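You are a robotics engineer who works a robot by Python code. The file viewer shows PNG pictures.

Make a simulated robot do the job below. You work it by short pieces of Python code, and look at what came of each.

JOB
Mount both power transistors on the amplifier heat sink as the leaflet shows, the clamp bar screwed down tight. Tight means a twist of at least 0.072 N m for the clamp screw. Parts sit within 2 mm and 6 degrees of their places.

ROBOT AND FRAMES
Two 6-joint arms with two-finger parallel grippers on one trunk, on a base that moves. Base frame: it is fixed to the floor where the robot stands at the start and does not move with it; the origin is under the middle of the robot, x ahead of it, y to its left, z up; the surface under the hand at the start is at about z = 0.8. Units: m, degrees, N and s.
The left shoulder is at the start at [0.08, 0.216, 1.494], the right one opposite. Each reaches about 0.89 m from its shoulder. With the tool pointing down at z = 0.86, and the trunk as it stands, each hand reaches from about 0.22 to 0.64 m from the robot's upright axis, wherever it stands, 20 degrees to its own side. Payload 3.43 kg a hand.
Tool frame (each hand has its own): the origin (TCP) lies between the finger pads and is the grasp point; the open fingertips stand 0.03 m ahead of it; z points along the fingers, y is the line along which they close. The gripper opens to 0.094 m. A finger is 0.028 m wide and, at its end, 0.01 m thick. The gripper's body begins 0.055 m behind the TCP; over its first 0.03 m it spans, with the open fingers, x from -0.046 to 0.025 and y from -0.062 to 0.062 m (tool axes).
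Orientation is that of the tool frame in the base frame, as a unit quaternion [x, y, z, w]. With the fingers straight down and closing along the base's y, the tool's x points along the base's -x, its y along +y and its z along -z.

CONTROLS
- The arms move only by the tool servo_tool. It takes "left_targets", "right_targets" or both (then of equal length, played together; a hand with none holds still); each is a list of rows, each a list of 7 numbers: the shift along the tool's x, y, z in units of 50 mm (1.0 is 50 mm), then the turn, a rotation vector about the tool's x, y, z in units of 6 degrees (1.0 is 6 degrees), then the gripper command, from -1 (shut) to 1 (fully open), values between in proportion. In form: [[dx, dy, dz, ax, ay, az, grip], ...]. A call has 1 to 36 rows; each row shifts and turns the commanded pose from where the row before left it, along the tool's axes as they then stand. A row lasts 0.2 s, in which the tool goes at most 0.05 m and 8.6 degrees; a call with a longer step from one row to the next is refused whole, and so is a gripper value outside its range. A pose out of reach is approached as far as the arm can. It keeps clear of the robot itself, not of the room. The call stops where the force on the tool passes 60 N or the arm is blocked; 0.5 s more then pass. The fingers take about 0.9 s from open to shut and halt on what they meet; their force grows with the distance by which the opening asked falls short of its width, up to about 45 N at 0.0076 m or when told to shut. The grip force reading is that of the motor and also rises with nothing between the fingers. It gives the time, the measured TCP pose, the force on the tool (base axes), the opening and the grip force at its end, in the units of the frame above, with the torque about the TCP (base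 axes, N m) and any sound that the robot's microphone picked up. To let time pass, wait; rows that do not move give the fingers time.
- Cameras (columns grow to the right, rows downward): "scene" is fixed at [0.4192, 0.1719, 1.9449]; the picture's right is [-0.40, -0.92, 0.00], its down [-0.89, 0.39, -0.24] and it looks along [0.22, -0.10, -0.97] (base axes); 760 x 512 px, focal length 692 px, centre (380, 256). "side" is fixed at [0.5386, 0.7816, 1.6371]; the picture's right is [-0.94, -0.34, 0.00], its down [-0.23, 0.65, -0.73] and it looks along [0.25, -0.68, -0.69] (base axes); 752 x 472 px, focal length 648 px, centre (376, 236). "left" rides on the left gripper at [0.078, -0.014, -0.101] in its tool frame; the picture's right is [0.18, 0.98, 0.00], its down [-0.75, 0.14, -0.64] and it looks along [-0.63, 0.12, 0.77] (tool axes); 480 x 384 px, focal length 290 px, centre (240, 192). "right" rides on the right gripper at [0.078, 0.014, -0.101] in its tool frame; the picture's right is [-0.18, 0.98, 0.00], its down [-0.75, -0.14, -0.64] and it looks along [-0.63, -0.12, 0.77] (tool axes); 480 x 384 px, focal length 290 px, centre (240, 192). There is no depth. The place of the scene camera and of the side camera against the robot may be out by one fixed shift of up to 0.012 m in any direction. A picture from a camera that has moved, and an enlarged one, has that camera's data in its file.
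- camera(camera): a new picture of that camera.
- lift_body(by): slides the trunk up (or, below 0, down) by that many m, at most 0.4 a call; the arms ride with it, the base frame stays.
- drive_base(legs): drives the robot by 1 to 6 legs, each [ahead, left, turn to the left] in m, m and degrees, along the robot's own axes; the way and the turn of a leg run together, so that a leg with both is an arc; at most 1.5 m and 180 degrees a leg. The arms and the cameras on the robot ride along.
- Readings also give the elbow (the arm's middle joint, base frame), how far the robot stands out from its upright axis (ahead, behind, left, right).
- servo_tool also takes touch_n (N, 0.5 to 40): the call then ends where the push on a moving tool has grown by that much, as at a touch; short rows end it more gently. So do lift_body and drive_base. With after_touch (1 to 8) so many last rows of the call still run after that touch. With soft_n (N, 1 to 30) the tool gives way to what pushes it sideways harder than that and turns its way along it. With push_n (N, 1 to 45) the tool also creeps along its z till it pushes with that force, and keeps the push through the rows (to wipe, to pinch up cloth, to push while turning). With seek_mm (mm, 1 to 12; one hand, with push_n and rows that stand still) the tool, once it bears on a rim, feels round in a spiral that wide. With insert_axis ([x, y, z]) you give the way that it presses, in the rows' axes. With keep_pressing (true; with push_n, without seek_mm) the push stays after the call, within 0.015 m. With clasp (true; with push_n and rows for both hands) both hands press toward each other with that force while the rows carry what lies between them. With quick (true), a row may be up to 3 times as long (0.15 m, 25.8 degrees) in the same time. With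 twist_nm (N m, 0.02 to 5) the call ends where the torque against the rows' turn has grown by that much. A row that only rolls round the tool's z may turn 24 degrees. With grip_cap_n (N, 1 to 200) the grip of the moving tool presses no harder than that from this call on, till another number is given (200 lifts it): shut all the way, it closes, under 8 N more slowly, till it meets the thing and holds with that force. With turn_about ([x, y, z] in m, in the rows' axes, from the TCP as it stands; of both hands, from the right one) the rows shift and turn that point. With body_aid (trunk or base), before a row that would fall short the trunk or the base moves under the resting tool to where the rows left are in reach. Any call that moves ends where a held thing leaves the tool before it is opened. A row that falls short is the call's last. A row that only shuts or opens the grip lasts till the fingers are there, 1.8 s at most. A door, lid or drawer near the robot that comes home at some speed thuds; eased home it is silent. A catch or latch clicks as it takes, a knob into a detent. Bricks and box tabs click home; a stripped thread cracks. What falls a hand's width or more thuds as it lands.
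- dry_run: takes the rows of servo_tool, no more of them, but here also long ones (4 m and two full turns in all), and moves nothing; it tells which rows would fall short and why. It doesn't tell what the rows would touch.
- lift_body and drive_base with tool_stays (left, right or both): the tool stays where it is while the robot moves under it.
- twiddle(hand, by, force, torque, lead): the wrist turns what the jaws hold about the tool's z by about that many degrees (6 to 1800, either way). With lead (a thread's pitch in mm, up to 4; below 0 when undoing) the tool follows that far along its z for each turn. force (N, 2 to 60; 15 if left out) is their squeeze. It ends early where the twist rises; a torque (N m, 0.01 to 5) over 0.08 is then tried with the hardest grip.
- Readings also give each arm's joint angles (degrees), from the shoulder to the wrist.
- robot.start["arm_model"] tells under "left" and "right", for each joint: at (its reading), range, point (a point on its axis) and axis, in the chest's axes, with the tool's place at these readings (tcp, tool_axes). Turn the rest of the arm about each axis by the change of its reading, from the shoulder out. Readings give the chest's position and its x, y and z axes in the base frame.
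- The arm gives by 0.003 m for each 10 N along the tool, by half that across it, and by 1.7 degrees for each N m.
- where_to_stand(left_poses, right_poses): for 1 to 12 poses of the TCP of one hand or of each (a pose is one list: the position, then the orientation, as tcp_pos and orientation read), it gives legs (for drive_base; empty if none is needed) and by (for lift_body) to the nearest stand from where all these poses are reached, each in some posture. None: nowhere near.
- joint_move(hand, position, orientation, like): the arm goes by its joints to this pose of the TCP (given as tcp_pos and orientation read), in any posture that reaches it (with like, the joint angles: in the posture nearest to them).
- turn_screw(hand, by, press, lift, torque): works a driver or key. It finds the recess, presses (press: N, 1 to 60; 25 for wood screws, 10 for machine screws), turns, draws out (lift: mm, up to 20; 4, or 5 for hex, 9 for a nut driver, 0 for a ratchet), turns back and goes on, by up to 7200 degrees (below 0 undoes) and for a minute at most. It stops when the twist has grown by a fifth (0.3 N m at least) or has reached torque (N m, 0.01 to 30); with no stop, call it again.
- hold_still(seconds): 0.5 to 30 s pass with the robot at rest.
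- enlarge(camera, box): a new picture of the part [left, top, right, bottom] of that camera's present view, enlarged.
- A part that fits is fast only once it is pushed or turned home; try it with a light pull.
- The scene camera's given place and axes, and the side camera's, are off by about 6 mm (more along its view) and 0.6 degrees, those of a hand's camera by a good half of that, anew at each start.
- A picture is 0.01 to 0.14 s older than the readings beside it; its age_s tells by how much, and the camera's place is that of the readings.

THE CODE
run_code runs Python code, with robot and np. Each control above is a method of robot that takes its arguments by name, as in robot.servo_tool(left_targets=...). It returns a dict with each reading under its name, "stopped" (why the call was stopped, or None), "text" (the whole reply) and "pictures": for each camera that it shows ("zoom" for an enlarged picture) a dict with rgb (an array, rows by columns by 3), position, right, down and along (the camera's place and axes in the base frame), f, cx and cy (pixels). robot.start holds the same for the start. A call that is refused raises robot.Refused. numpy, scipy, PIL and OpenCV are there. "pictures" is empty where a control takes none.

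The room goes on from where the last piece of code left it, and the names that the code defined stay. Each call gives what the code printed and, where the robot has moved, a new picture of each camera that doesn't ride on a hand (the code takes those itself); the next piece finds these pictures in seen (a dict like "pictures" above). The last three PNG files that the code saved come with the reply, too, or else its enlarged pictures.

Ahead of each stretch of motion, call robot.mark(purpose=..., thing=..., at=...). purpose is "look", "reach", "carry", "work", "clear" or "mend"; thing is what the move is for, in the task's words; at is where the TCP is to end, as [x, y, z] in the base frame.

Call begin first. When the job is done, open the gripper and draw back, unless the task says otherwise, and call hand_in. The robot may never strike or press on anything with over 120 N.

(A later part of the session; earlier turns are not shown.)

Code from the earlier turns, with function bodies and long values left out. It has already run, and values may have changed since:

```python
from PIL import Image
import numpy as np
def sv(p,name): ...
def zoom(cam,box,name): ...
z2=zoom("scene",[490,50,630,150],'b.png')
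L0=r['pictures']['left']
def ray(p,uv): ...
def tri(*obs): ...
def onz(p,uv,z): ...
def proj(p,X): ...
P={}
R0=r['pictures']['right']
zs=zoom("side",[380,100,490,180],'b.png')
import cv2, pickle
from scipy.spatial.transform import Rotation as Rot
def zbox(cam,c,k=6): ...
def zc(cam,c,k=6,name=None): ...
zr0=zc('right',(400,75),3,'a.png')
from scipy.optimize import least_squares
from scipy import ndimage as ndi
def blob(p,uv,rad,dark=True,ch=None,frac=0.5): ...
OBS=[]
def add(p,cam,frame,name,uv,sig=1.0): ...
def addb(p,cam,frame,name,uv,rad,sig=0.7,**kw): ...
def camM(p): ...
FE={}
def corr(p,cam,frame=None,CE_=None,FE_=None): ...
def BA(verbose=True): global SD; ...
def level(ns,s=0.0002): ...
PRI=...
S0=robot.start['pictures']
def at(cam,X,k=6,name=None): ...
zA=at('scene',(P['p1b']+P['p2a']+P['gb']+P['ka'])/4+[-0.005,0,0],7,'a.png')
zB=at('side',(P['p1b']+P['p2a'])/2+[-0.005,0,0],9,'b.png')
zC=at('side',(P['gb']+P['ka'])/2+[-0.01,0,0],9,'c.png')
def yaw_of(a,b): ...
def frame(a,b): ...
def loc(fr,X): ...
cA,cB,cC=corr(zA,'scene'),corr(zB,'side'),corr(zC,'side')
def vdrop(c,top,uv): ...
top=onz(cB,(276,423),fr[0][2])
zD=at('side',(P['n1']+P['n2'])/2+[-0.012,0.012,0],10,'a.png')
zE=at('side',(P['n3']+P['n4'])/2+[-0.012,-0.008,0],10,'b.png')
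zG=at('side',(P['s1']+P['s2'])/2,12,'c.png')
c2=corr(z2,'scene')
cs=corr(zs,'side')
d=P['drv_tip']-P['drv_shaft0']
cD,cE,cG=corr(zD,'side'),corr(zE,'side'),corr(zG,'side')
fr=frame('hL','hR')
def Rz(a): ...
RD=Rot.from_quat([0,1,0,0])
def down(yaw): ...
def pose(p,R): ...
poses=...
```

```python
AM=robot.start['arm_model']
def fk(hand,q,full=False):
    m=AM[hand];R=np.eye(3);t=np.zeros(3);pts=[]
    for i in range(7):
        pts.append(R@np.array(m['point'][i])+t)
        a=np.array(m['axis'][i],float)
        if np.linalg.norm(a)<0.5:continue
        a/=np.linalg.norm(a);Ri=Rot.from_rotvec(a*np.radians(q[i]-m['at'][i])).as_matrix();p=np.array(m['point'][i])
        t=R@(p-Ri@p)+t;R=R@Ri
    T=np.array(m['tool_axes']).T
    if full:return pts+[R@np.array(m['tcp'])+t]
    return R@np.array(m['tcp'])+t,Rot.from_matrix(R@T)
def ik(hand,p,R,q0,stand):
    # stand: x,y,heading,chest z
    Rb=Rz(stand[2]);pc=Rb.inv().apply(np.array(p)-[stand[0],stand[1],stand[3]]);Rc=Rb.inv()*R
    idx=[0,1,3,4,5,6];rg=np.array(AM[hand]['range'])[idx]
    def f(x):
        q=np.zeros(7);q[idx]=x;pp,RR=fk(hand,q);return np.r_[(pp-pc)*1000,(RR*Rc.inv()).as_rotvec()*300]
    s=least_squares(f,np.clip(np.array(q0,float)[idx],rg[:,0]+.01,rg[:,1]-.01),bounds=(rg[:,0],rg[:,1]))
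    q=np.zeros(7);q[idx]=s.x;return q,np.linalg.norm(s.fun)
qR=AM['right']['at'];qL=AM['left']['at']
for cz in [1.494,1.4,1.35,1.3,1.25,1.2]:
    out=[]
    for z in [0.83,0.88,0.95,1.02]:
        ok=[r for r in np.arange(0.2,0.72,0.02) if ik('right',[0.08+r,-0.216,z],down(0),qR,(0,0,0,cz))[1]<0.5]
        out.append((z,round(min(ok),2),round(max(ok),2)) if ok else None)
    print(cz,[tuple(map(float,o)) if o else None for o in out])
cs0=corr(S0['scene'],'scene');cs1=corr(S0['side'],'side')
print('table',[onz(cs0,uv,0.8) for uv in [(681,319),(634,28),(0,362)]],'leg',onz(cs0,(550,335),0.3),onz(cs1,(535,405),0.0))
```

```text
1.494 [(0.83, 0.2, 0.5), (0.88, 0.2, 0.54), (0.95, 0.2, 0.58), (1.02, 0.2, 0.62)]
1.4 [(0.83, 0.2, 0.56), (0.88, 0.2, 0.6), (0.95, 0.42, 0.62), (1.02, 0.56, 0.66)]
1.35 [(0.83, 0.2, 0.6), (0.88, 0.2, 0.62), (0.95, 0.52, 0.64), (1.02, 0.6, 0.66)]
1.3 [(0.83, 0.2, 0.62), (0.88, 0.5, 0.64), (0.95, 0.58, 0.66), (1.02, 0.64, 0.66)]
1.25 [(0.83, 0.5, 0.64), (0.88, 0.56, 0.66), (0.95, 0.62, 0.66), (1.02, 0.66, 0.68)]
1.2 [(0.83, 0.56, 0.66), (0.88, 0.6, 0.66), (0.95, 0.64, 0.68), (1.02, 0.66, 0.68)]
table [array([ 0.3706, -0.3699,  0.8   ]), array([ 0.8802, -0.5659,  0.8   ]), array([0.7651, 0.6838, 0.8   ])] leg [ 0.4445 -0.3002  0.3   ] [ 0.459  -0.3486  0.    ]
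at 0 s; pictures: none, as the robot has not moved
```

```python
from scipy.spatial.transform import Slerp
from scipy.interpolate import BSpline
def g_of(w):return float(np.clip(2*w/0.094-1,-1,1))
def meas(r,h):return np.array(r[h+'_tcp_pos'],float),Rot.from_quat(r[h+'_orientation'])
CMD={'left':[np.array([0.6357,0.0512,1.1526]),down(0),1.0],'right':[np.array([0.5122,-0.4027,1.0345]),down(0),1.0]}
LAST=robot.start
def plan(start,wps,n=None,v=0.04,w=7.5,rnd=0.03):
    """wps: list of (p,R,grip); corners rounded; eased in and out"""
    pts=[start]+[list(x) for x in wps]
    L=[max(np.linalg.norm(np.array(b[0])-a[0])/v,np.degrees((a[1].inv()*b[1]).magnitude())/w,1e-3) for a,b in zip(pts,pts[1:])]
    T=np.r_[0,np.cumsum(L)];s=np.linspace(0,T[-1],801)
    X=np.stack([np.interp(s,T,[np.array(p[0])[i] for p in pts]) for i in range(3)],1)
    if len(pts)>2 and rnd>0:
        k=int(min(rnd/v,0.45*min(L))/T[-1]*800)
        if k>0:
            Xp=np.r_[2*X[0]-X[k:0:-1],X,2*X[-1]-X[-2:-k-2:-1]];X=np.stack([np.convolve(Xp[:,i],np.ones(2*k+1)/(2*k+1),'valid') for i in range(3)],1)
    sl=Slerp(T,Rot.concatenate([p[1] for p in pts]))
    if n is None:n=int(np.ceil(T[-1]))+2
    vel=np.minimum(1,np.minimum(np.arange(1,n+1)-0.3,np.arange(n,0,-1)-0.5)/2.0);u=np.cumsum(vel)/vel.sum()*T[-1];u=np.minimum(u,T[-1])
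    return [(np.array([np.interp(x,s,X[:,i]) for i in range(3)]),sl(x),float(np.interp(x,T,[p[2] for p in pts]))) for x in u]
def rows_of(start,seq):
    p,R=np.array(start[0]),start[1];rows=[]
    for q,Q,g in seq:
        rows.append([float(x) for x in np.r_[R.inv().apply(q-p)/0.05,np.degrees((R.inv()*Q).as_rotvec())/6,g]]);p,R=q,Q
    return rows
def show(r,hs=('right',)):
    print('t',r['time'],'stopped',r['stopped'],'chest',r.get('chest position'))
    for h in hs:
        p,R=meas(r,h);print(h,p,'err',((p-CMD[h][0])*1000).round(1),np.degrees((R*CMD[h][1].inv()).as_rotvec()).round(2),'F',r[h+'_wrist_force'],'M',r[h+'_moment'],'w',r[h+'_gripper_width'],'gf',r[h+'_grip_force'],'q',r[h+'_joint angles'])
def go(right=None,left=None,dry=False,hold=0,n=None,v=0.04,w=7.5,rnd=0.03,**kw):
    global LAST
    W={h:x for h,x in (('right',right),('left',left)) if x is not None}
    if n is None:n=max(len(plan(CMD[h],x,None,v,w,rnd)) for h,x in W.items())
    seq={h:plan(CMD[h],x,n,v,w,rnd) for h,x in W.items()}
    for h in seq:seq[h]+= [seq[h][-1]]*hold
    a={h+'_targets':rows_of(CMD[h],seq[h]) for h in seq}
    if dry:
        r=robot.dry_run(**a);print(n,'rows:',r['text']);return r
    r=robot.servo_tool(**a,**kw);LAST=r
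    for h in seq:CMD[h]=list(seq[h][-1])
    show(r,list(seq))
    if r['stopped']:
        for h in seq:CMD[h][0]=meas(r,h)[0]
    return r
print('base front',[onz(cs0,(565,437),z) for z in (0.1,0.2,0.3)])
YB=-20.55
Vv=Rz(YB).apply([1,0,0]);Ul=Rz(YB).apply([0,1,0]);Z=np.array([0,0,1.])
pad1=(P['p1a']+P['p1b'])/2-0.005*Vv
wR=[(np.r_[pad1[:2],0.93],down(YB+90),g_of(0.040))]
wL=[(np.array([0.23,0.44,1.03]),down(40),1.0)]
go(right=wR,left=wL,dry=True)
st=(0.2,-0.02,0,1.494)
for p,y in [([0.555,-0.16,0.845],69),([0.516,-0.293,0.86],69),([0.516,-0.293,0.95],69),([0.69,0.06,0.88],69),([0.68,0.03,0.95],-21),([0.67,-0.27,0.85],69)]:print(ik('right',p,down(y),qR,st))
for cz in (1.45,1.42,1.40,1.38):print(cz,ik('right',[0.82,-0.40,0.835],down(-115),qR,(0.2,-0.02,0,cz)))
print(ik('left',[0.69,0.06,1.05],down(0),qL,st),ik('left',[0.648,-0.05,1.05],down(0),qL,st))
```

```text
base front [array([ 0.1977, -0.2702,  0.1   ]), array([ 0.2097, -0.2464,  0.2   ]), array([ 0.2216, -0.2226,  0.3   ])]
17 rows: left hand would fall short: row 1, 2, 3, 4, 5, 6, 7, 8, 9, 10, 11, 12, 13, 14 (row 1: joint 5 at its end (1 is at the shoulder); short by 0.011 m and 1.0 degrees; another posture of the arm reaches the last pose; with body_aid the robot looks for a place from which the rows are in reach)
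(array([-15.3487,  -9.5939,   0.    ,  91.6064,   0.0025, -82.0323, -53.6587]), np.float64(8.535770575011168e-12))
(array([ 13.6654, -16.6699,   0.    , 100.396 ,  -0.0062, -83.749 , -82.6715]), np.float64(3.642493482165869e-13))
(array([ 13.6665, -17.8914,   0.    , 117.5825,  -0.0062, -99.7138, -82.6716]), np.float64(3.0813294055319064e-13))
(array([-35.7666,  28.3611,   0.    ,  48.5455,   0.0074, -76.9219, -33.243 ]), np.float64(2.1664782581301976e-13))
(array([-33.5507,  20.4003,   0.    ,  74.0013,   0.0066, -94.4175,  54.5463]), np.float64(2.310279304006554e-13))
(array([  5.0438,   7.4145,   0.    ,  73.8641,  -0.0035, -81.301 , -74.0505]), np.float64(1.8803835153699196e-13))
1.45 (array([ 16.937 ,  47.9675,   0.    ,  12.4801,  -0.0069, -59.3339,  98.056 ]), np.float64(12.459019910422484))
1.42 (array([ 16.937 ,  45.1971,   0.    ,  23.2075,  -0.007 , -68.4275,  98.0562]), np.float64(2.71142409447521e-13))
1.4 (array([ 16.9371,  40.7839,   0.    ,  35.7064,  -0.0072, -76.5131,  98.0566]), np.float64(3.1658524069196255e-13))
1.38 (array([ 16.9371,  38.7162,   0.    ,  43.2961,  -0.0072, -82.0351,  98.0568]), np.float64(1.302819445437327e-12))
(array([ -18.2984,   14.8815,    0.    ,  100.1825,    0.0029, -115.    ,   18.2996]), np.float64(0.6688101701483118)) (array([ -33.7009,   16.5067,    0.    ,   97.9343,    0.0082, -114.4575,   33.7043]), np.float64(3.0285743655559725e-13))
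at 0 s; pictures: scene, side
```

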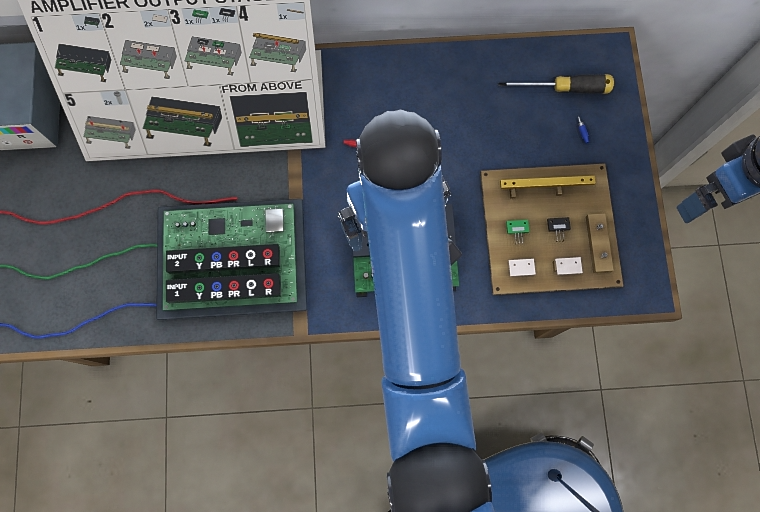

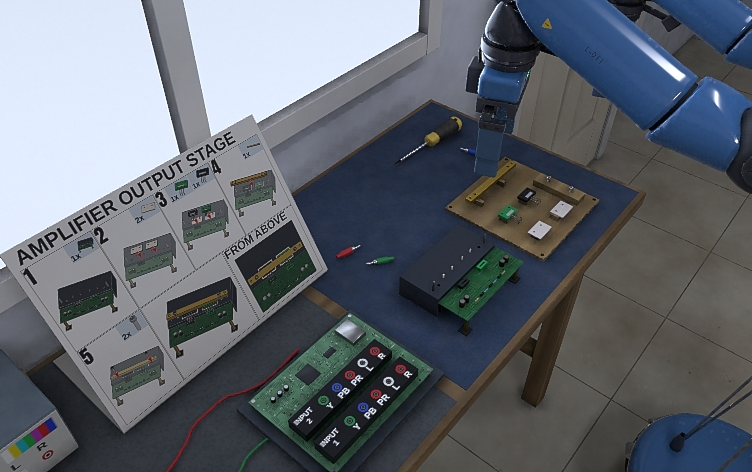

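```python
wL=[(np.array([0.55,0.14,1.04]),down(8),1.0),(np.array([0.24,0.44,1.0]),down(40),1.0)]
r=go(right=wR,left=wL,dry=True)
if 'short' not in r['text']:
    robot.mark(purpose="reach",thing="first insulating pad",at=[float(x) for x in wR[0][0]])
    r=go(right=wR,left=wL)
    zr1=zc('right',(260,110),2,'a.png');fr1=robot.camera(camera='right')['pictures']['right'];sv(fr1,'b.png')
    print({k:v for k,v in fr1.items() if k!='rgb'})
```

```text
18 rows: every row is in reach
t 4.1 stopped None chest [0.0004, 0.0002, 1.4938]
right [ 0.5538 -0.162   0.9303] err [-1.5 -0.1  0.3] [0.09 0.07 0.09] F [-0.4, -0.2, -0.2] M [-0.01, 0.05, -0.03] w 0.0398 gf 0.1 q [-6.4, 20.2, 0.0, 70.8, 0.1, -91.1, -63.2]
left [0.2394 0.4388 1.0004] err [-0.6 -1.2  0.4] [-0.08  0.22 -0.12] F [0.7, -0.4, 0.4] M [0.01, 0.0, 0.02] w 0.094 gf 0.0 q [54.5, -11.4, 0.0, 121.5, 0.0, -110.2, -14.8]
{'position': array([ 0.5126, -0.2304,  1.0293]), 'right': array([-0.8568,  0.5156,  0.0019]), 'down': array([0.3963, 0.6563, 0.642 ]), 'along': array([ 0.3298,  0.5509, -0.7666]), 'f': 290.2, 'cx': 240.0, 'cy': 192.0, 'age_s': 0.034}
at 4 s; pictures: scene, side, a.png, b.png
```

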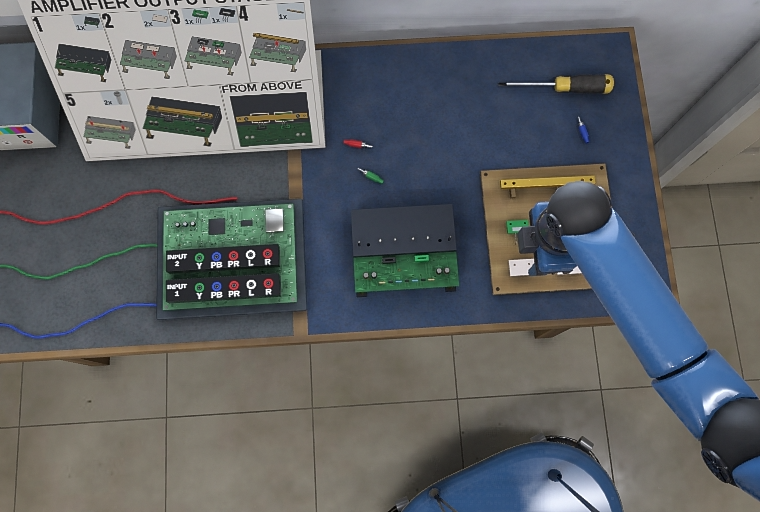

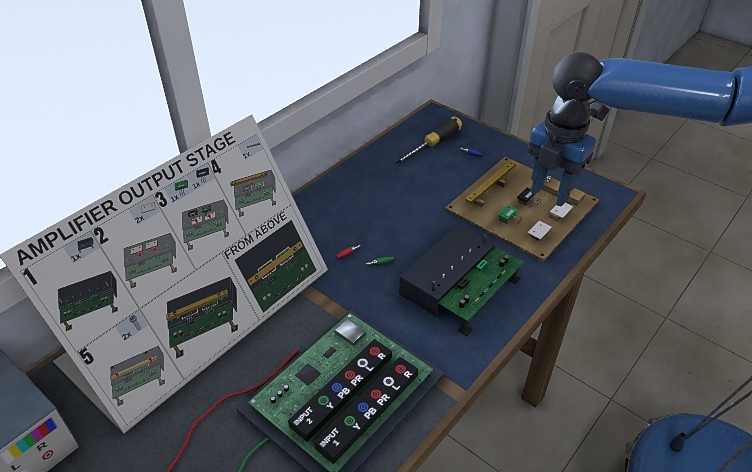

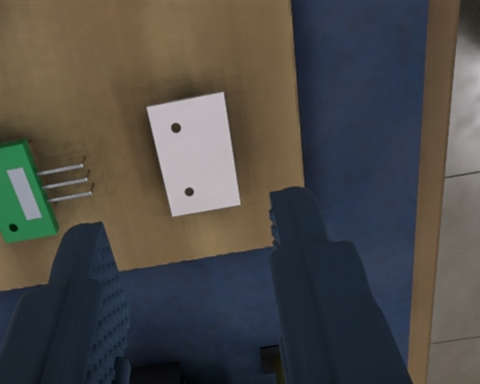

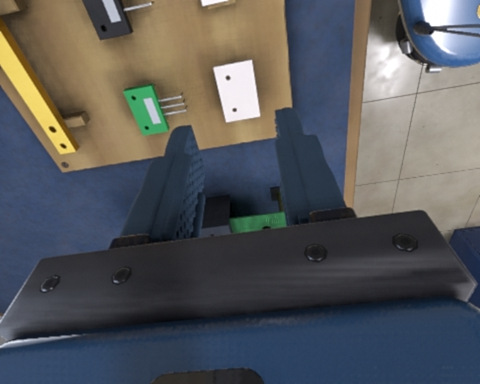

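```python
RAD={**{k:0.0017 for k in ['p1a','p1b','p2a','p2b','ga','gb','ka','kb']},'b1':0.0022,'b4':0.0022,'b2':0.0026,'b3':0.0026,'t1':0.003,'t2':0.003,'t3':0.003,'t4':0.003,'hL':0.0024,'hR':0.0024}
def observe(cam,frame,names,k=None,keep=True,sheet='a.png',tol=2.5):
    base=robot.camera(camera=cam)['pictures'][cam];tiles=[];out={}
    k=k or (6 if cam in('scene','side') else 4)
    for n in names:
        c=corr(base,cam,frame);uv=proj(c,P[n]);H,W=base['rgb'].shape[:2]
        if not(6<uv[0]<W-6 and 6<uv[1]<H-6):print(n,'out of view');continue
        z=zc(cam,uv,k);cz=corr(z,cam,frame);uv=proj(cz,P[n]);mm=z['f']/np.linalg.norm(P[n]-cz['position'])/1000
        rad=RAD[n]*1000*mm
        # coarse search
        g=np.asarray(z['rgb']).astype(float).mean(2);s=ndi.gaussian_filter(g,rad*0.55)-ndi.gaussian_filter(g,rad*1.1)
        yy,xx=np.mgrid[:g.shape[0],:g.shape[1]];s[np.hypot(xx-uv[0],yy-uv[1])>tol*mm]=1e9;j=np.unravel_index(s.argmin(),s.shape)
        try:c2_,r2=blob(z,(j[1],j[0]),rad*0.95)
        except Exception as e:print(n,'fail');continue
        ok=0.7<r2/rad<1.25
        print(n,'d mm',((c2_-uv)/mm).round(2),'r',round(r2/rad,2),'' if ok else 'REJ')
        if ok:
            out[n]=(z,c2_)
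            if keep:add(z,cam,frame,n,c2_,max(0.5,0.07*mm))
        t=cv2.getRectSubPix(np.asarray(z['rgb']).astype(np.uint8),(int(rad*6),)*2,(float(c2_[0]-.5),float(c2_[1]-.5)));t=cv2.resize(t,(120,120));cv2.circle(t,(60,60),int(20*r2/rad),(255,0,0),1);cv2.putText(t,n,(2,12),0,0.45,(255,255,0));tiles.append(t)
    if tiles and sheet:Image.fromarray(np.hstack(tiles)).save(sheet)
    return out
observe('right','r1',['p1a','p1b','ga','gb','ka','b1','b2','t1'])
observe('scene',0,['hL','hR'],sheet=None)
BA()
zH=at('scene',(P['hL']+P['hR'])/2,6,'b.png')
zF=at('side',CMD['right'][0]+[0,0,-0.005],8,'c.png')
for n in ['p1a','p1b','hL','hR']:print(n,P[n],(SD[n]*1000).round(1))
```

```text
p1a d mm [-1.28  0.55] r 1.07 
p1b d mm [-1.3  0.7] r 1.15 
ga d mm [-1.18  0.62] r 1.03 
gb d mm [-1.18  0.64] r 1.12 
ka d mm [-1.05  1.03] r 1.28 REJ
b1 d mm [-0.85  1.02] r 1.16 
b2 d mm [-0.81  1.11] r 1.17 
t1 d mm [-0.91  1.13] r 1.22 
hL d mm [0.68 0.05] r 1.11 
hR d mm [ 0.65 -0.05] r 1.11 
rms 0.1987729084955964
scene [ 3.1 -1.2  1.4] [-0.1   0.45  0.31] sd [4.8 4.5 4.4]
side [-0.7 -5.6  5.6] [0.16 0.02 0.07] sd [3.6 3.3 5.2]
left [ 1.8 -0.6  3. ] [-0.02  0.56  0.06] sd [1.6 1.6 2.1]
right [-0.4  1.5 -0.8] [ 0.01 -0.09  0.06] sd [1.1 1.5 1.9]
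l0 [ 0.    0.16 -0.12] [0.04 0.   0.02]
r0 [ 0.05 -0.14  0.06] [-0.01 -0.   -0.  ]
r1 [-0.07  0.05  0.05] [-0.    0.01 -0.01]
p1a [ 0.5652 -0.1513  0.8207] [1.2 1.1 2.8]
p1b [ 0.5566 -0.1741  0.8207] [1.2 1.1 2.8]
hL [0.6902 0.06   0.8459] [1.8 1.8 2.7]
hR [ 0.6488 -0.0504  0.8459] [1.5 1.4 2.7]
at 4 s; pictures: a.png, b.png, c.png
```

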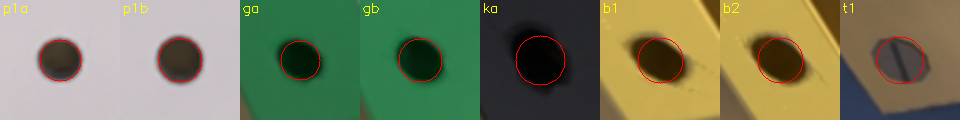

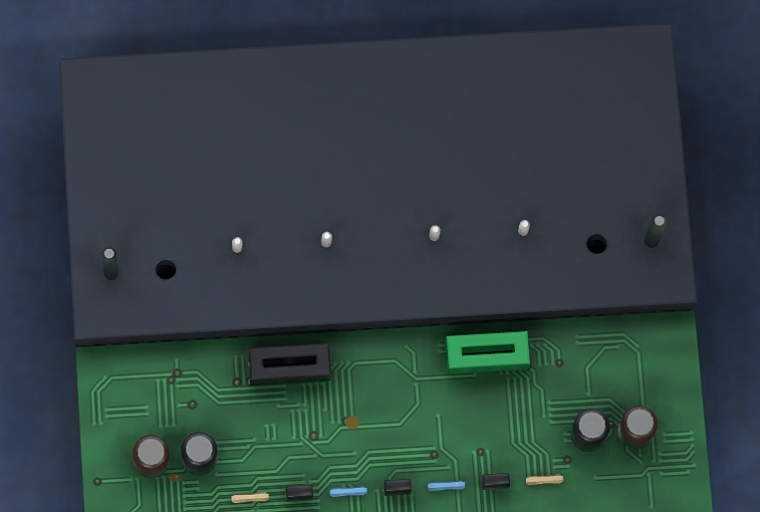

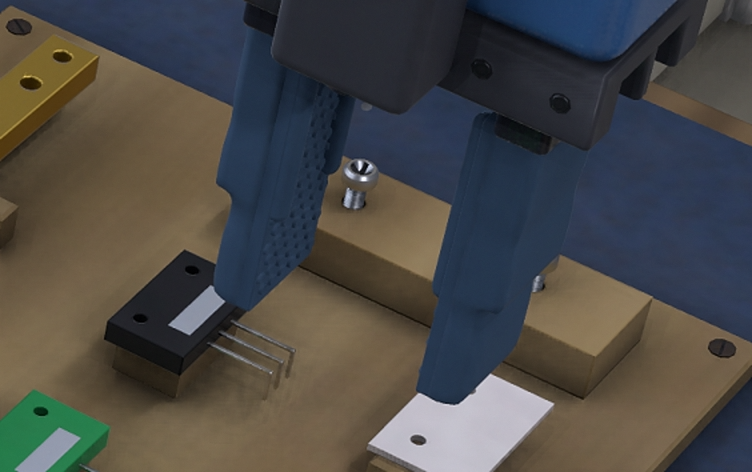

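```python
def tcp_cam(p,h):
    M=camM(p);U,_,Vt=np.linalg.svd(M);M=U@Vt
    return p['position'],M
def overlay(z,cam,frame,segs,name,pts=(),scale=1):
    c=corr(z,cam,frame);im=np.asarray(z['rgb']).astype(np.uint8).copy()
    if scale!=1:im=cv2.resize(im,None,fx=scale,fy=scale,interpolation=cv2.INTER_CUBIC)
    f=lambda X:tuple(int(round(x*16)) for x in (proj(c,X)*scale-0.5))
    for a,b in segs:cv2.line(im,f(a),f(b),(255,60,60),1,cv2.LINE_AA,4)
    for X in pts:cv2.circle(im,f(X),40,(255,255,0),1,cv2.LINE_AA,4)
    Image.fromarray(im).save(name)
def fingers(p,R,w):
    T=lambda x,y,z:p+R.apply([x,y,z]);s=[]
    for sg in(1,-1):
        c=[(0.014,sg*w/2),(-0.014,sg*w/2),(-0.014,sg*(w/2+.01)),(0.014,sg*(w/2+.01))]
        for i in range(4):s.append((T(*c[i],0.03),T(*c[(i+1)%4],0.03)))
        for i in range(2):s.append((T(*c[i],0.03),T(*c[i],0.0)))
    return s
Rn=down(YB+90);pc=fr1['position']-Rn.apply([0.078,0.014,-0.101]);print('tcp from camera',pc,'cmd',CMD['right'][0],'read',LAST['right_tcp_pos'])
zF=at('side',CMD['right'][0]+[0,0,-0.02],11)
overlay(zF,'side',0,fingers(pc,Rn,0.040),'a.png')
zr=zc('right',(235,150),3);overlay(zr,'right','r1',fingers(pc,Rn,0.040),'b.png',scale=2)
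zS=at('scene',CMD['right'][0]+[0,0,-0.02],9);overlay(zS,'scene',0,fingers(pc,Rn,0.040),'c.png')
```

```text
tcp from camera [ 0.5531 -0.1623  0.9283] cmd [ 0.5553 -0.1619  0.93  ] read [0.5538, -0.162, 0.9303]
at 4 s; pictures: a.png, b.png, c.png
```

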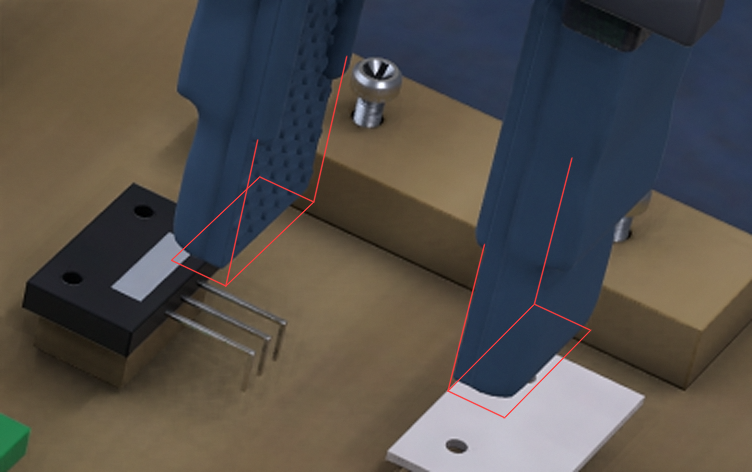

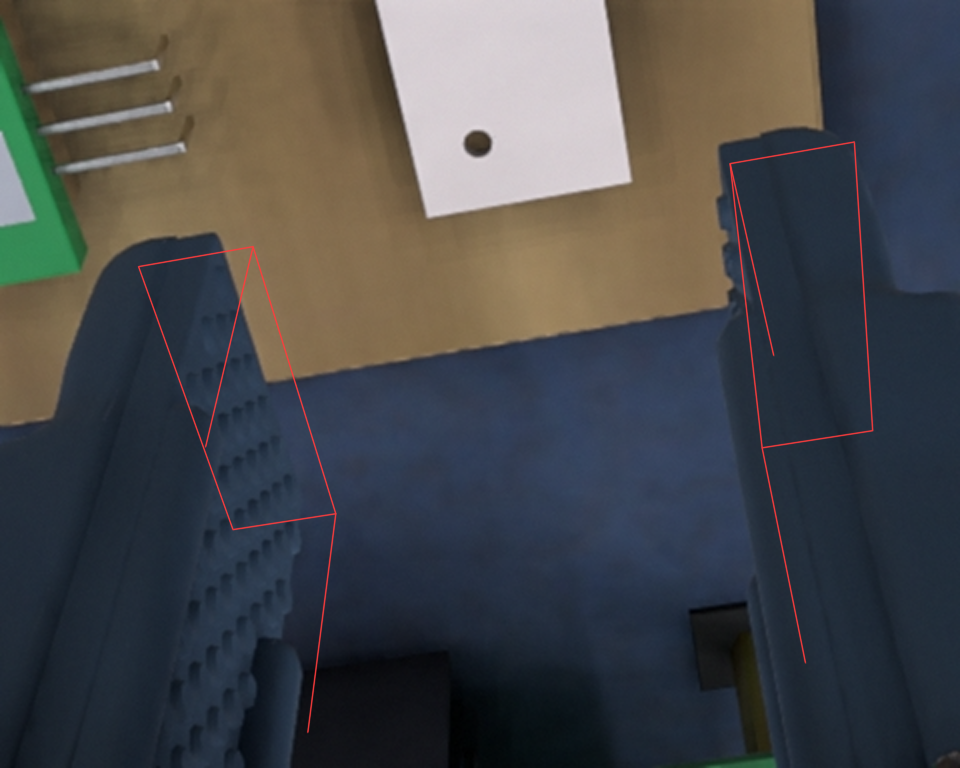

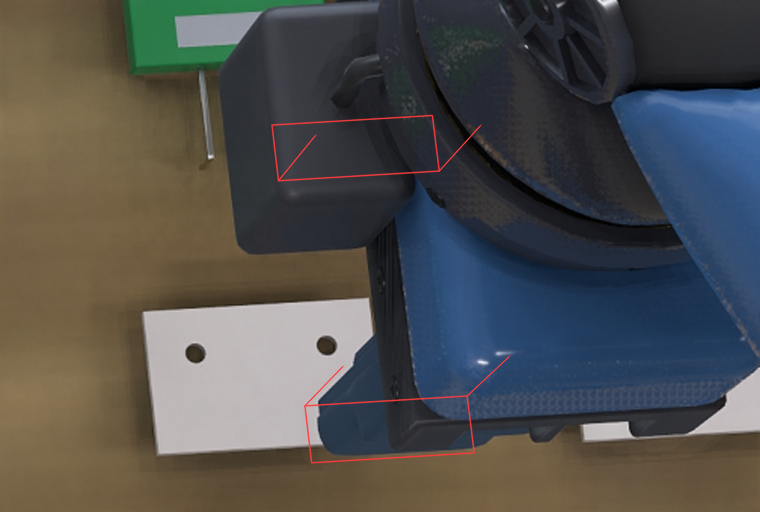

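```python
MOUNT={'right':np.array([0.078,0.014,-0.101]),'left':np.array([0.078,-0.014,-0.101])}
CAMR={'right':down(0).inv().as_matrix()@camM(R0),'left':down(0).inv().as_matrix()@camM(L0)}
print(CAMR['right'].T, CAMR['left'].T,(Rn.inv().as_matrix()@camM(fr1)).T)
rail={}
for h,g in [('right',[(51,283),(122,275),(316,252),(405,242)]),('left',[(39,255),(133,265),(331,286),(404,293)])]:
    rail[h]=[];tiles=[]
    for uv in g:
        z=zc(h,uv,6);u=np.array([z['cx'],z['cy']])+(np.array(uv)-[240,192])*z['f']/290.2
        c,rr=blob(z,u,56);rail[h].append((c-[z['cx'],z['cy']])/z['f']);print(h,c-u,rr)
        t=np.asarray(z['rgb']).astype(np.uint8).copy();cv2.circle(t,tuple(int(x) for x in c),int(rr),(255,0,0),1);tiles.append(cv2.resize(t,(240,192)))
    Image.fromarray(np.hstack(tiles)).save(h+'.png')
zt1=zc('right',(235,120),3,'c.png')
```

```text
[[-0.1853  0.9827 -0.0007]
 [-0.7529 -0.1423 -0.6425]
 [-0.6314 -0.1185  0.7662]] [[ 0.1843  0.9829  0.0011]
 [-0.7531  0.1419 -0.6424]
 [-0.6316  0.1176  0.7664]] [[-0.182   0.9833 -0.0019]
 [-0.7536 -0.1407 -0.642 ]
 [-0.6316 -0.1154  0.7666]]
right [-1.2787  1.5325] 49.52021585548873
right [4.6915 0.382 ] 46.38519771624762
right [1.0678 3.328 ] 60.519697595510095
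right [ 3.6766 -1.9046] 65.36583230120482
left [12.2152 -3.4974] 49.3221369026235
left [-2.8832  1.8579] 62.58369159012526
left [3.3172 1.6173] 54.408718952599656
left [-3.9423  3.5957] 52.136712831568424
at 4 s; pictures: right.png, left.png, c.png
```

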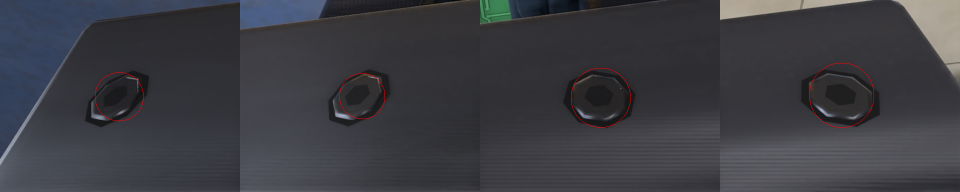

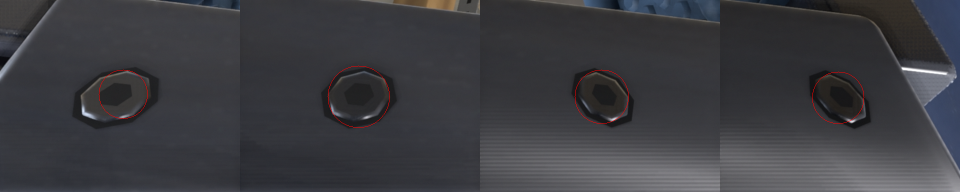

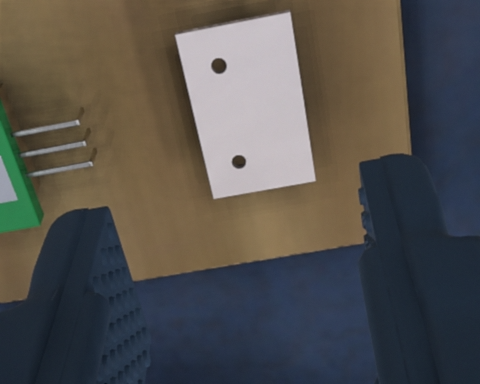

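```python
def orth(M):
    U,_,Vt=np.linalg.svd(M);return U@Vt
al=np.array([-0.6315,-0.1175,0.7664]);rt=np.array([-0.1830,0.9831,0]);
NOM={'right':orth(np.stack([rt,np.cross(al,rt),al],1))}
al=al*[1,-1,1];rt=rt*[-1,1,1];NOM['left']=orth(np.stack([rt,np.cross(al,rt),al],1))
MOUNT={'right':np.array([0.078,0.0144,-0.101]),'left':np.array([0.078,-0.0144,-0.101])}
def toolcam(h,z=None):
    M=NOM[h];d=dict(position=MOUNT[h],right=M[:,0],down=M[:,1],along=M[:,2],f=290.2,cx=240.,cy=192.)
    if z is not None:d.update(f=z['f'],cx=z['cx'],cy=z['cy'],rgb=z['rgb'])
    return d
def camtcp(p,h):
    R=Rot.from_matrix(orth(camM(p))@NOM[h].T);return p['position']-R.apply(MOUNT[h]),R
for h,g,t in [('right',[(51,283),(122,275),(316,252),(405,242)],[(116,96),(119,95),(120,96),(121,95)]),('left',[(39,255),(133,265),(331,286),(404,293)],[(116,94),(119.5,95),(122.5,95),(121,95.5)])]:
    for i,(uv,tt) in enumerate(zip(g,t)):
        b=zbox(h,uv,6);add(toolcam(h),h,0,'R%d'%i,np.array(b[:2])+(np.array(tt)+0.5)*2/6,0.3)
for i,y in enumerate([-0.045,-0.025,0.025,0.045]):P['R%d'%i]=np.array([0.018,y,-0.062])
PRI.append(lambda D:np.r_[(D['R0']-D['R3']*[1,-1,1]),(D['R1']-D['R2']*[1,-1,1]),(D['R0']-D['R1'])[[0,2]]]/0.00005)
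PRI.append(lambda D:(D['R0'][2]+0.061)/0.004)
# separate tool-frame views from frame 0 of the fixed cameras is automatic: they are grouped by camera
BA()
for n in ['R0','R1','R2','R3','p1a','p1b','hL','hR']:print(n,P[n],(SD[n]*1000).round(1))
ct=corr(toolcam('right',zt1),'right')
def onplane(c,uv,ax,val):
    o,d=ray(c,uv);return o+d*(val-o[ax])/d[ax]
print(onplane(ct,(108,207),2,0.03),onplane(ct,(360,163),2,0.03))
ct0=corr(toolcam('right'),'right');print(onplane(ct0,(139.5,135),2,0.03),onplane(corr(toolcam('right',zr0),'right'),(36,266),2,0.03))
```

```text
rms 0.23951827184238933
scene [ 0.7  0.4 -1.6] [-0.13  0.41  0.12] sd [4.6 4.3 3.6]
side [-0.  -2.   0.1] [ 0.13 -0.11 -0.07] sd [3.1 3.  4.2]
left [ 4.7 -0.8  2.5] [-0.04  0.77 -0.06] sd [0.6 1.2 1.6]
right [0.1 1.5 1.5] [0.12 0.13 0.03] sd [0.9 1.2 1.7]
l0 [ 0.15  0.02 -0.38] [0.04 0.   0.01]
r0 [-0.38 -0.25  0.02] [-0.03  0.04  0.02]
r1 [0.23 0.25 0.35] [ 0.02 -0.04 -0.  ]
R0 [ 0.0276 -0.0378 -0.0641] [2.9 2.4 2.4]
R1 [ 0.0276 -0.0207 -0.0641] [2.9 1.3 2.4]
R2 [ 0.0276  0.0207 -0.0641] [2.9 1.3 2.4]
R3 [ 0.0276  0.0378 -0.0641] [2.9 2.4 2.4]
p1a [ 0.5653 -0.149   0.818 ] [1.1 0.8 2.4]
p1b [ 0.5568 -0.1719  0.818 ] [1.1 0.7 2.4]
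hL [0.6901 0.0637 0.8434] [1.5 1.1 2.4]
hR [ 0.6488 -0.0473  0.8434] [1.3 0.8 2.4]
[ 0.0151 -0.0213  0.03  ] [0.0152 0.0201 0.03  ]
[ 0.0146 -0.0484  0.03  ] [0.0155 0.0467 0.03  ]
at 4 s; pictures: none, as the robot has not moved
```

```python
add(toolcam('right',zt1),'right',0,'F40m',(108,207),1.2);add(toolcam('right',zt1),'right',0,'F40p',(360,163),1.2)
add(toolcam('right'),'right',0,'F94m',(139.5,135),0.8);add(toolcam('right',zr0),'right',0,'F94p',(36,266),1.2)
for n,y in [('F40m',-.0207),('F40p',.0207),('F94m',-.0477),('F94p',.0477)]:P[n]=np.array([0.014,y,0.03])
PRI.append(lambda D:np.r_[D['F40m']-D['F40p']*[1,-1,1],D['F94m']-D['F94p']*[1,-1,1],D['F94p']-D['F40p']-[0,0.02705,0]]/0.00015)
PRI.append(lambda D:np.r_[(D['F40p'][0]-0.0125)/0.0015,(D['F40p'][2]-0.0296)/0.0007,(D['R0'][0]-0.0245)/0.001])
import inspect
BA()
for n in ['R0','R1','F40p','p1a','p1b','hL','hR','t1']:print(n,P[n],(SD[n]*1000).round(1))
LOG=[('r1',CMD['right'][0].copy(),np.array(LAST['right_tcp_pos']),camtcp(fr1,'right')[0])]
robot.mark(purpose="reach",thing="first insulating pad",at=[float(x) for x in CMD['right'][0]])
r=robot.drive_base(legs=[[0.2,0,0]],tool_stays="right");LAST=r;print(r['text'])
f=robot.camera(camera='right')['pictures']['right'];print(camtcp(f,'right')[0],np.degrees((camtcp(f,'right')[1]*CMD['right'][1].inv()).as_rotvec()))
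```

```text
rms 0.2786951140938214
scene [ 1.   0.4 -0.9] [-0.12  0.42  0.15] sd [4.5 4.3 3.1]
side [ 0.6 -3.5  1.5] [ 0.13 -0.09 -0.05] sd [2.9 2.9 3.6]
left [4.2 0.2 1.3] [ 0.01  0.77 -0.04] sd [0.2 0.8 1.1]
right [1.  2.6 0.3] [0.14 0.09 0.06] sd [0.3 0.8 1.1]
l0 [ 0.07  0.07 -0.43] [0.05 0.01 0.  ]
r0 [-0.6  -0.25 -0.02] [-0.03  0.06  0.03]
r1 [0.52 0.21 0.44] [ 0.02 -0.06 -0.  ]
R0 [ 0.0246 -0.04   -0.0635] [0.7 0.6 1. ]
R1 [ 0.0245 -0.0219 -0.0636] [0.7 0.3 1. ]
F40p [0.0144 0.0209 0.0298] [0.7 0.3 0.7]
p1a [ 0.5648 -0.1489  0.8203] [0.8 0.7 1.6]
p1b [ 0.5563 -0.1718  0.8203] [0.7 0.7 1.6]
hL [0.6894 0.0632 0.8456] [1.  0.9 1.7]
hR [ 0.6482 -0.0475  0.8456] [0.9 0.8 1.7]
t1 [ 0.7321 -0.1796  0.8067] [1.  0.8 1.7]
time: 8.8
left_tcp_pos: [0.4367, 0.4401, 1.0001]
left_orientation: [-0.34, 0.941, 0.001, -0.001]
left_wrist_force: [0.4, -0.1, 0.4]
left_moment: [0.01, 0.01, -0.01]
left_gripper_width: 0.094
left_grip_force: 0.1
left_joint angles: [54.5, -11.4, 0.0, 121.4, -0.1, -110.1, -14.7]
left_elbow: [0.2591, 0.1909, 1.1303]
right_tcp_pos: [0.5521, -0.1623, 0.9298]
right_orientation: [-0.57, 0.822, 0.0, 0.0]
right_wrist_force: [0.1, 0.2, -0.6]
right_moment: [0.01, 0.0, -0.02]
right_gripper_width: 0.0398
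right_grip_force: 0.0
right_joint angles: [-11.0, -12.0, 0.0, 109.3, 0.1, -97.4, -58.5]
right_elbow: [0.2383, -0.2225, 1.1322]
trunk travel left (down, up): [-0.825, 0.015]
robot x, y, heading: [0.1974, 0.0005, -0.0]
stands out: [0.409, 0.354, 0.497, 0.304]
chest position: [0.1972, -0.0004, 1.4937]
chest axes: [[1.0, -0.0015, 0.0005], [0.0015, 1.0, 0.0], [-0.0005, 0.0, 1.0]]
[ 0.55   -0.1615  0.9298] [-0.075   0.0481 -0.0496]
at 9 s; pictures: scene, side
```

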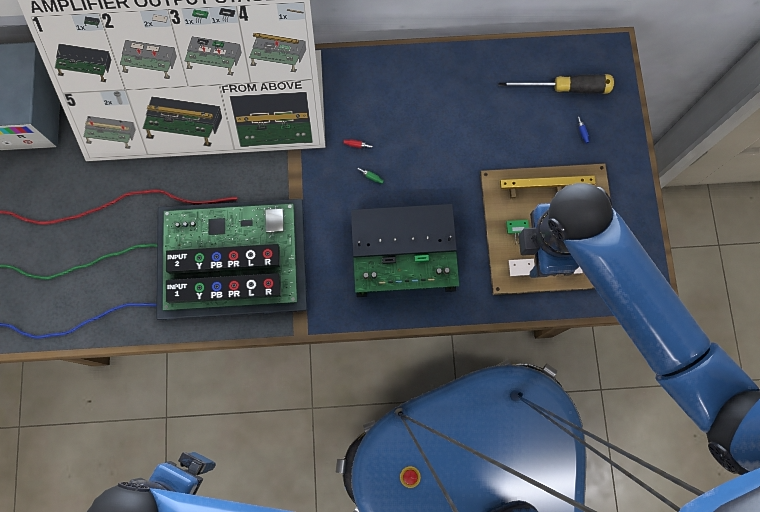

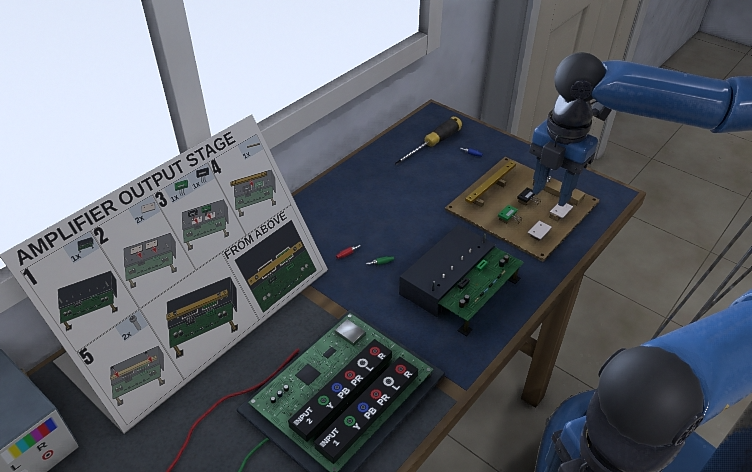

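```python
observe('right','r2',['p1a','p1b','ga','gb','b1','b2','t1'],tol=3.5)
BA()
def est(h,frame):
    f=robot.camera(camera=h)['pictures'][h];p,R=camtcp(f,h);e=FE.get(frame,np.zeros(6))
    R2=Rot.from_rotvec(e[3:])*R;p2=f['position']+e[:3]-R2.apply(MOUNT[h])
    print(frame,'cam',p,'fit',p2,'read',LAST[h+'_tcp_pos'],'cmd',CMD[h][0],'rot err',np.degrees((R2*CMD[h][1].inv()).as_rotvec()).round(2));return p2,R2
est('right','r2')
for n in ['p1a','p1b','hL','hR','t1']:print(n,P[n],(SD[n]*1000).round(1))
```

```text
p1a d mm [1.12 0.91] r 1.07 
p1b d mm [1.15 0.96] r 1.15 
ga d mm [1.22 1.07] r 1.04 
gb d mm [1.23 1.11] r 1.12 
b1 d mm [1.44 1.28] r 1.17 
b2 d mm [1.52 1.35] r 1.17 
t1 d mm [1.5  1.32] r 1.23 
rms 0.26610752980810465
scene [ 1.3  0.2 -1. ] [-0.15  0.42  0.14] sd [4.5 4.3 3. ]
side [ 1.  -3.6  1.5] [ 0.13 -0.08 -0.07] sd [2.9 2.8 3.6]
left [4.2 0.  1. ] [ 0.02  0.78 -0.04] sd [0.2 0.8 1.1]
right [ 1.   2.5 -0. ] [0.16 0.09 0.06] sd [0.3 0.8 1.1]
l0 [ 0.05  0.1  -0.4 ] [0.05 0.01 0.01]
r0 [-0.59 -0.14  0.05] [-0.02  0.05  0.04]
r1 [0.27 0.6  0.62] [ 0.04 -0.06  0.03]
r2 [ 0.25 -0.51 -0.26] [-0.03  0.01 -0.05]
r2 cam [ 0.55   -0.1615  0.9298] fit [ 0.5503 -0.1621  0.9295] read [0.5521, -0.1623, 0.9298] cmd [ 0.5553 -0.1619  0.93  ] rot err [-0.1   0.06 -0.1 ]
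p1a [ 0.5644 -0.1487  0.8207] [0.6 0.7 1.5]
p1b [ 0.5558 -0.1716  0.8207] [0.6 0.7 1.5]
hL [0.6889 0.0633 0.846 ] [0.9 0.9 1.6]
hR [ 0.6477 -0.0473  0.846 ] [0.8 0.7 1.6]
t1 [ 0.7316 -0.1793  0.8071] [0.9 0.8 1.6]
at 9 s; pictures: a.png
```

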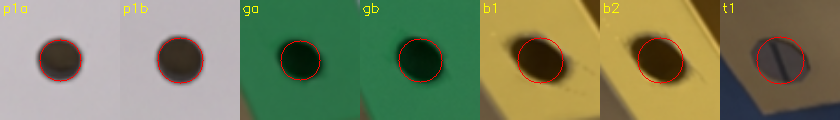

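```python
CMD['right'][0]=est('right','r2')[0]
CMD['left'][0]=np.array(LAST['left_tcp_pos'])
pad1=(P['p1a']+P['p1b'])/2-0.005*Vv
tg=pad1+[0,0,0.03-0.0036]
robot.mark(purpose="reach",thing="first insulating pad",at=[float(x) for x in tg])
r=go(right=[(tg+[0,0,0.035],down(YB+90),g_of(0.040)),(tg,down(YB+90),g_of(0.040))],v=0.025)
observe('right','r3',['p1a','p1b','ga','gb','t1','t4'],tol=3,sheet=None)
BA();p,R=est('right','r3')
zF=at('side',pad1+[0,0,0.005],11);overlay(zF,'side',0,fingers(p,R,0.040),'a.png');sv(zF,'b.png')
zr=zc('right',(235,140),2.5,'c.png')
print('pad in tool',R.inv().apply((P['p1a']+P['p1b'])/2-0.005*Vv-p))
```

```text
r2 cam [ 0.55   -0.1615  0.9298] fit [ 0.5503 -0.1621  0.9295] read [0.5521, -0.1623, 0.9298] cmd [ 0.5553 -0.1619  0.93  ] rot err [-0.1   0.06 -0.1 ]
t 10.3 stopped None chest [0.197, -0.0003, 1.4932]
right [ 0.5579 -0.1594  0.8477] err [ 2.5 -1.   0.6] [0.03 0.16 0.03] F [0.4, 0.2, 0.3] M [-0.01, 0.0, -0.01] w 0.0398 gf 0.0 q [-11.6, -9.6, 0.0, 92.2, 0.1, -82.8, -57.9]
p1a d mm [0.48 0.72] r 0.97 
p1b d mm [0.49 0.79] r 1.05 
ga d mm [0.86 0.77] r 0.98 
gb d mm [0.94 0.87] r 1.07 
t1 d mm [0.88 0.58] r 1.15 
t4 d mm [-0.11  1.71] r 0.93 
rms 0.33477644035182486
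scene [ 0.7  1.7 -0.7] [-0.06  0.43  0.22] sd [4.5 4.2 3. ]
side [ 0.1 -1.8  2.2] [ 0.22 -0.05  0.04] sd [2.8 2.8 3.4]
left [ 4.3 -0.1  0.8] [-0.03  0.76 -0.03] sd [0.2 0.8 1.1]
right [ 0.9  2.4 -0.3] [0.13 0.12 0.04] sd [0.3 0.8 1.1]
l0 [ 0.15  0.23 -0.47] [ 0.08  0.01 -0.01]
r0 [-0.55 -0.08 -0.04] [-0.02  0.04  0.03]
r1 [0.23 0.9  0.68] [ 0.04 -0.07  0.02]
r2 [ 0.2  -0.23 -0.19] [-0.02  0.   -0.06]
r3 [-0.05 -0.76  0.06] [-0.02 -0.    0.07]
r3 cam [ 0.5557 -0.1575  0.8466] fit [ 0.5555 -0.1582  0.8467] read [0.5579, -0.1594, 0.8477] cmd [ 0.5554 -0.1584  0.8471] rot err [0.02 0.19 0.03]
pad in tool [-0.0002  0.      0.0263]
at 10 s; pictures: scene, side, a.png, b.png, c.png
```

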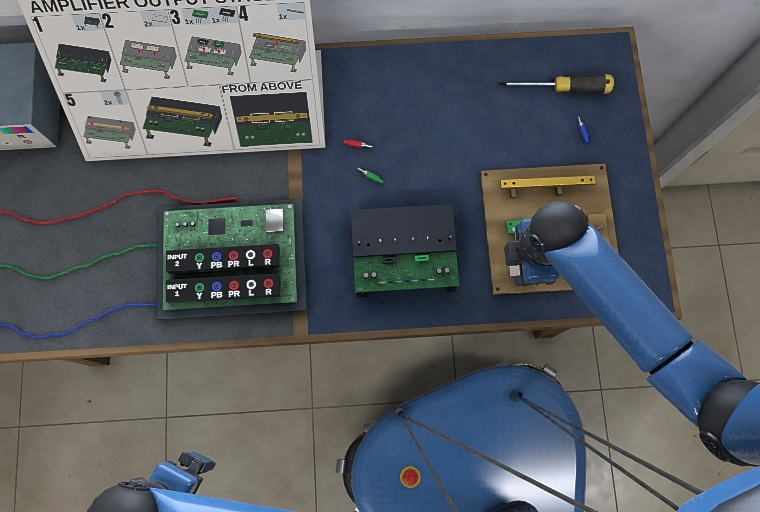

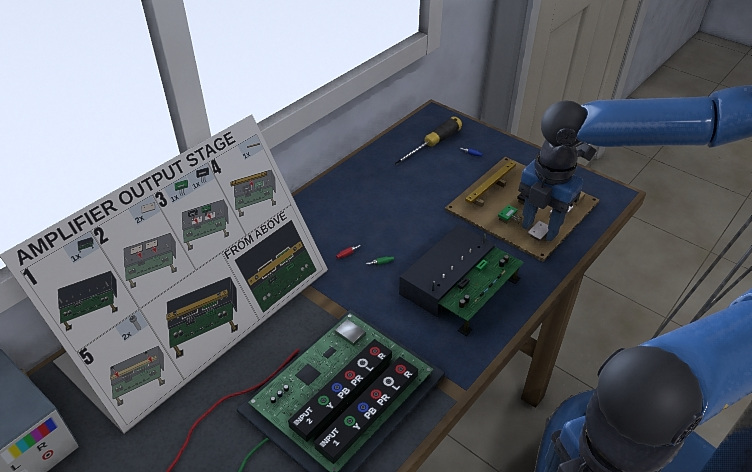

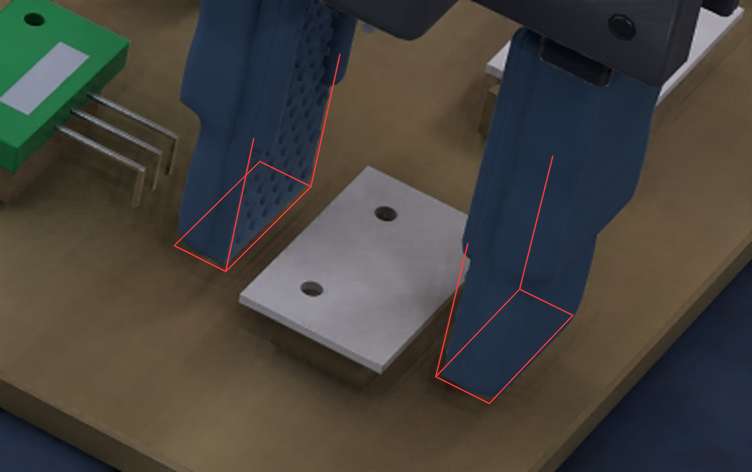

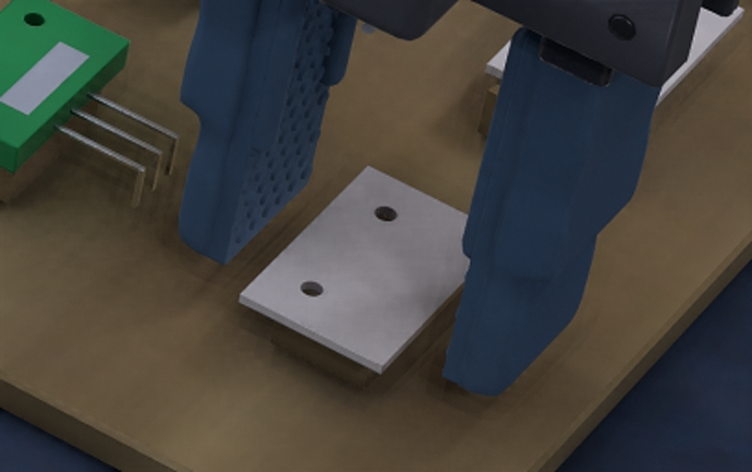

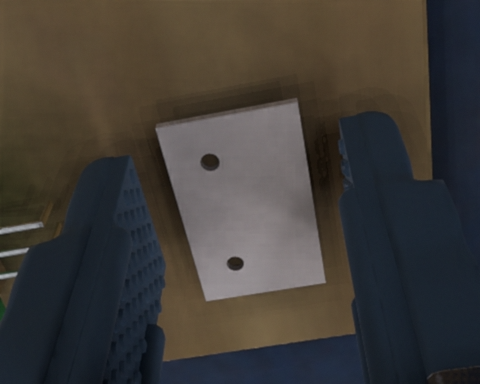

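```python
OBS[:]=[o for o in OBS if not(o['frame']=='r3' and o['name']=='t4')]
BA(False)
def grip(h,g,cap=None,n=1):
    global LAST
    kw={} if cap is None else {'grip_cap_n':cap}
    r=robot.servo_tool(**{h+'_targets':[[0,0,0,0,0,0,g]]*n},**kw);LAST=r;CMD[h][2]=g;show(r,[h]);return r
r=grip('right',-1,12)
def inhand(h,guess,zt_,rad=0.0017,k=5,tol=2.5,name='a.png'):
    out=[];tiles=[]
    for X in guess:
        uv=proj(corr(toolcam(h),h),X);z=zc(h,uv,k);c=corr(toolcam(h,z),h);uv=proj(c,X);mm=z['f']/np.linalg.norm(X-c['position'])/1000;rp=rad*1000*mm
        g=np.asarray(z['rgb']).astype(float).mean(2);s=ndi.gaussian_filter(g,rp*0.55)-ndi.gaussian_filter(g,rp*1.1)
        yy,xx=np.mgrid[:g.shape[0],:g.shape[1]];s[np.hypot(xx-uv[0],yy-uv[1])>tol*mm]=1e9;j=np.unravel_index(s.argmin(),s.shape)
        cc,r2=blob(z,(j[1],j[0]),rp*0.95);out.append(onplane(c,cc,2,zt_))
        t=np.asarray(z['rgb']).astype(np.uint8).copy();cv2.circle(t,(int(cc[0]),int(cc[1])),int(r2),(255,0,0),1);tiles.append(t)
    if name:Image.fromarray(np.hstack(tiles)).save(name)
    print('in hand',[(o*1000).round(2) for o in out],'dist',np.linalg.norm(out[0]-out[-1])*1000);return out
H=inhand('right',[np.array([-0.0122,-0.005,0.0263]),np.array([0.0122,-0.005,0.0263])],0.0263)
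```

```text
t 11.6 stopped None chest [0.1968, -0.0003, 1.4933]
right [ 0.5569 -0.1574  0.848 ] err [1.5 1.  0.9] [0.12 0.22 0.03] F [-0.2, 0.9, 1.6] M [-0.02, 0.02, -0.05] w 0.0265 gf 7.5 q [-11.7, -9.5, 0.0, 92.3, 0.0, -83.0, -57.9]
in hand [array([-11.58,  -4.8 ,  26.3 ]), array([12.92, -4.99, 26.3 ])] dist 24.493131895648023
at 12 s; pictures: scene, side, a.png
```

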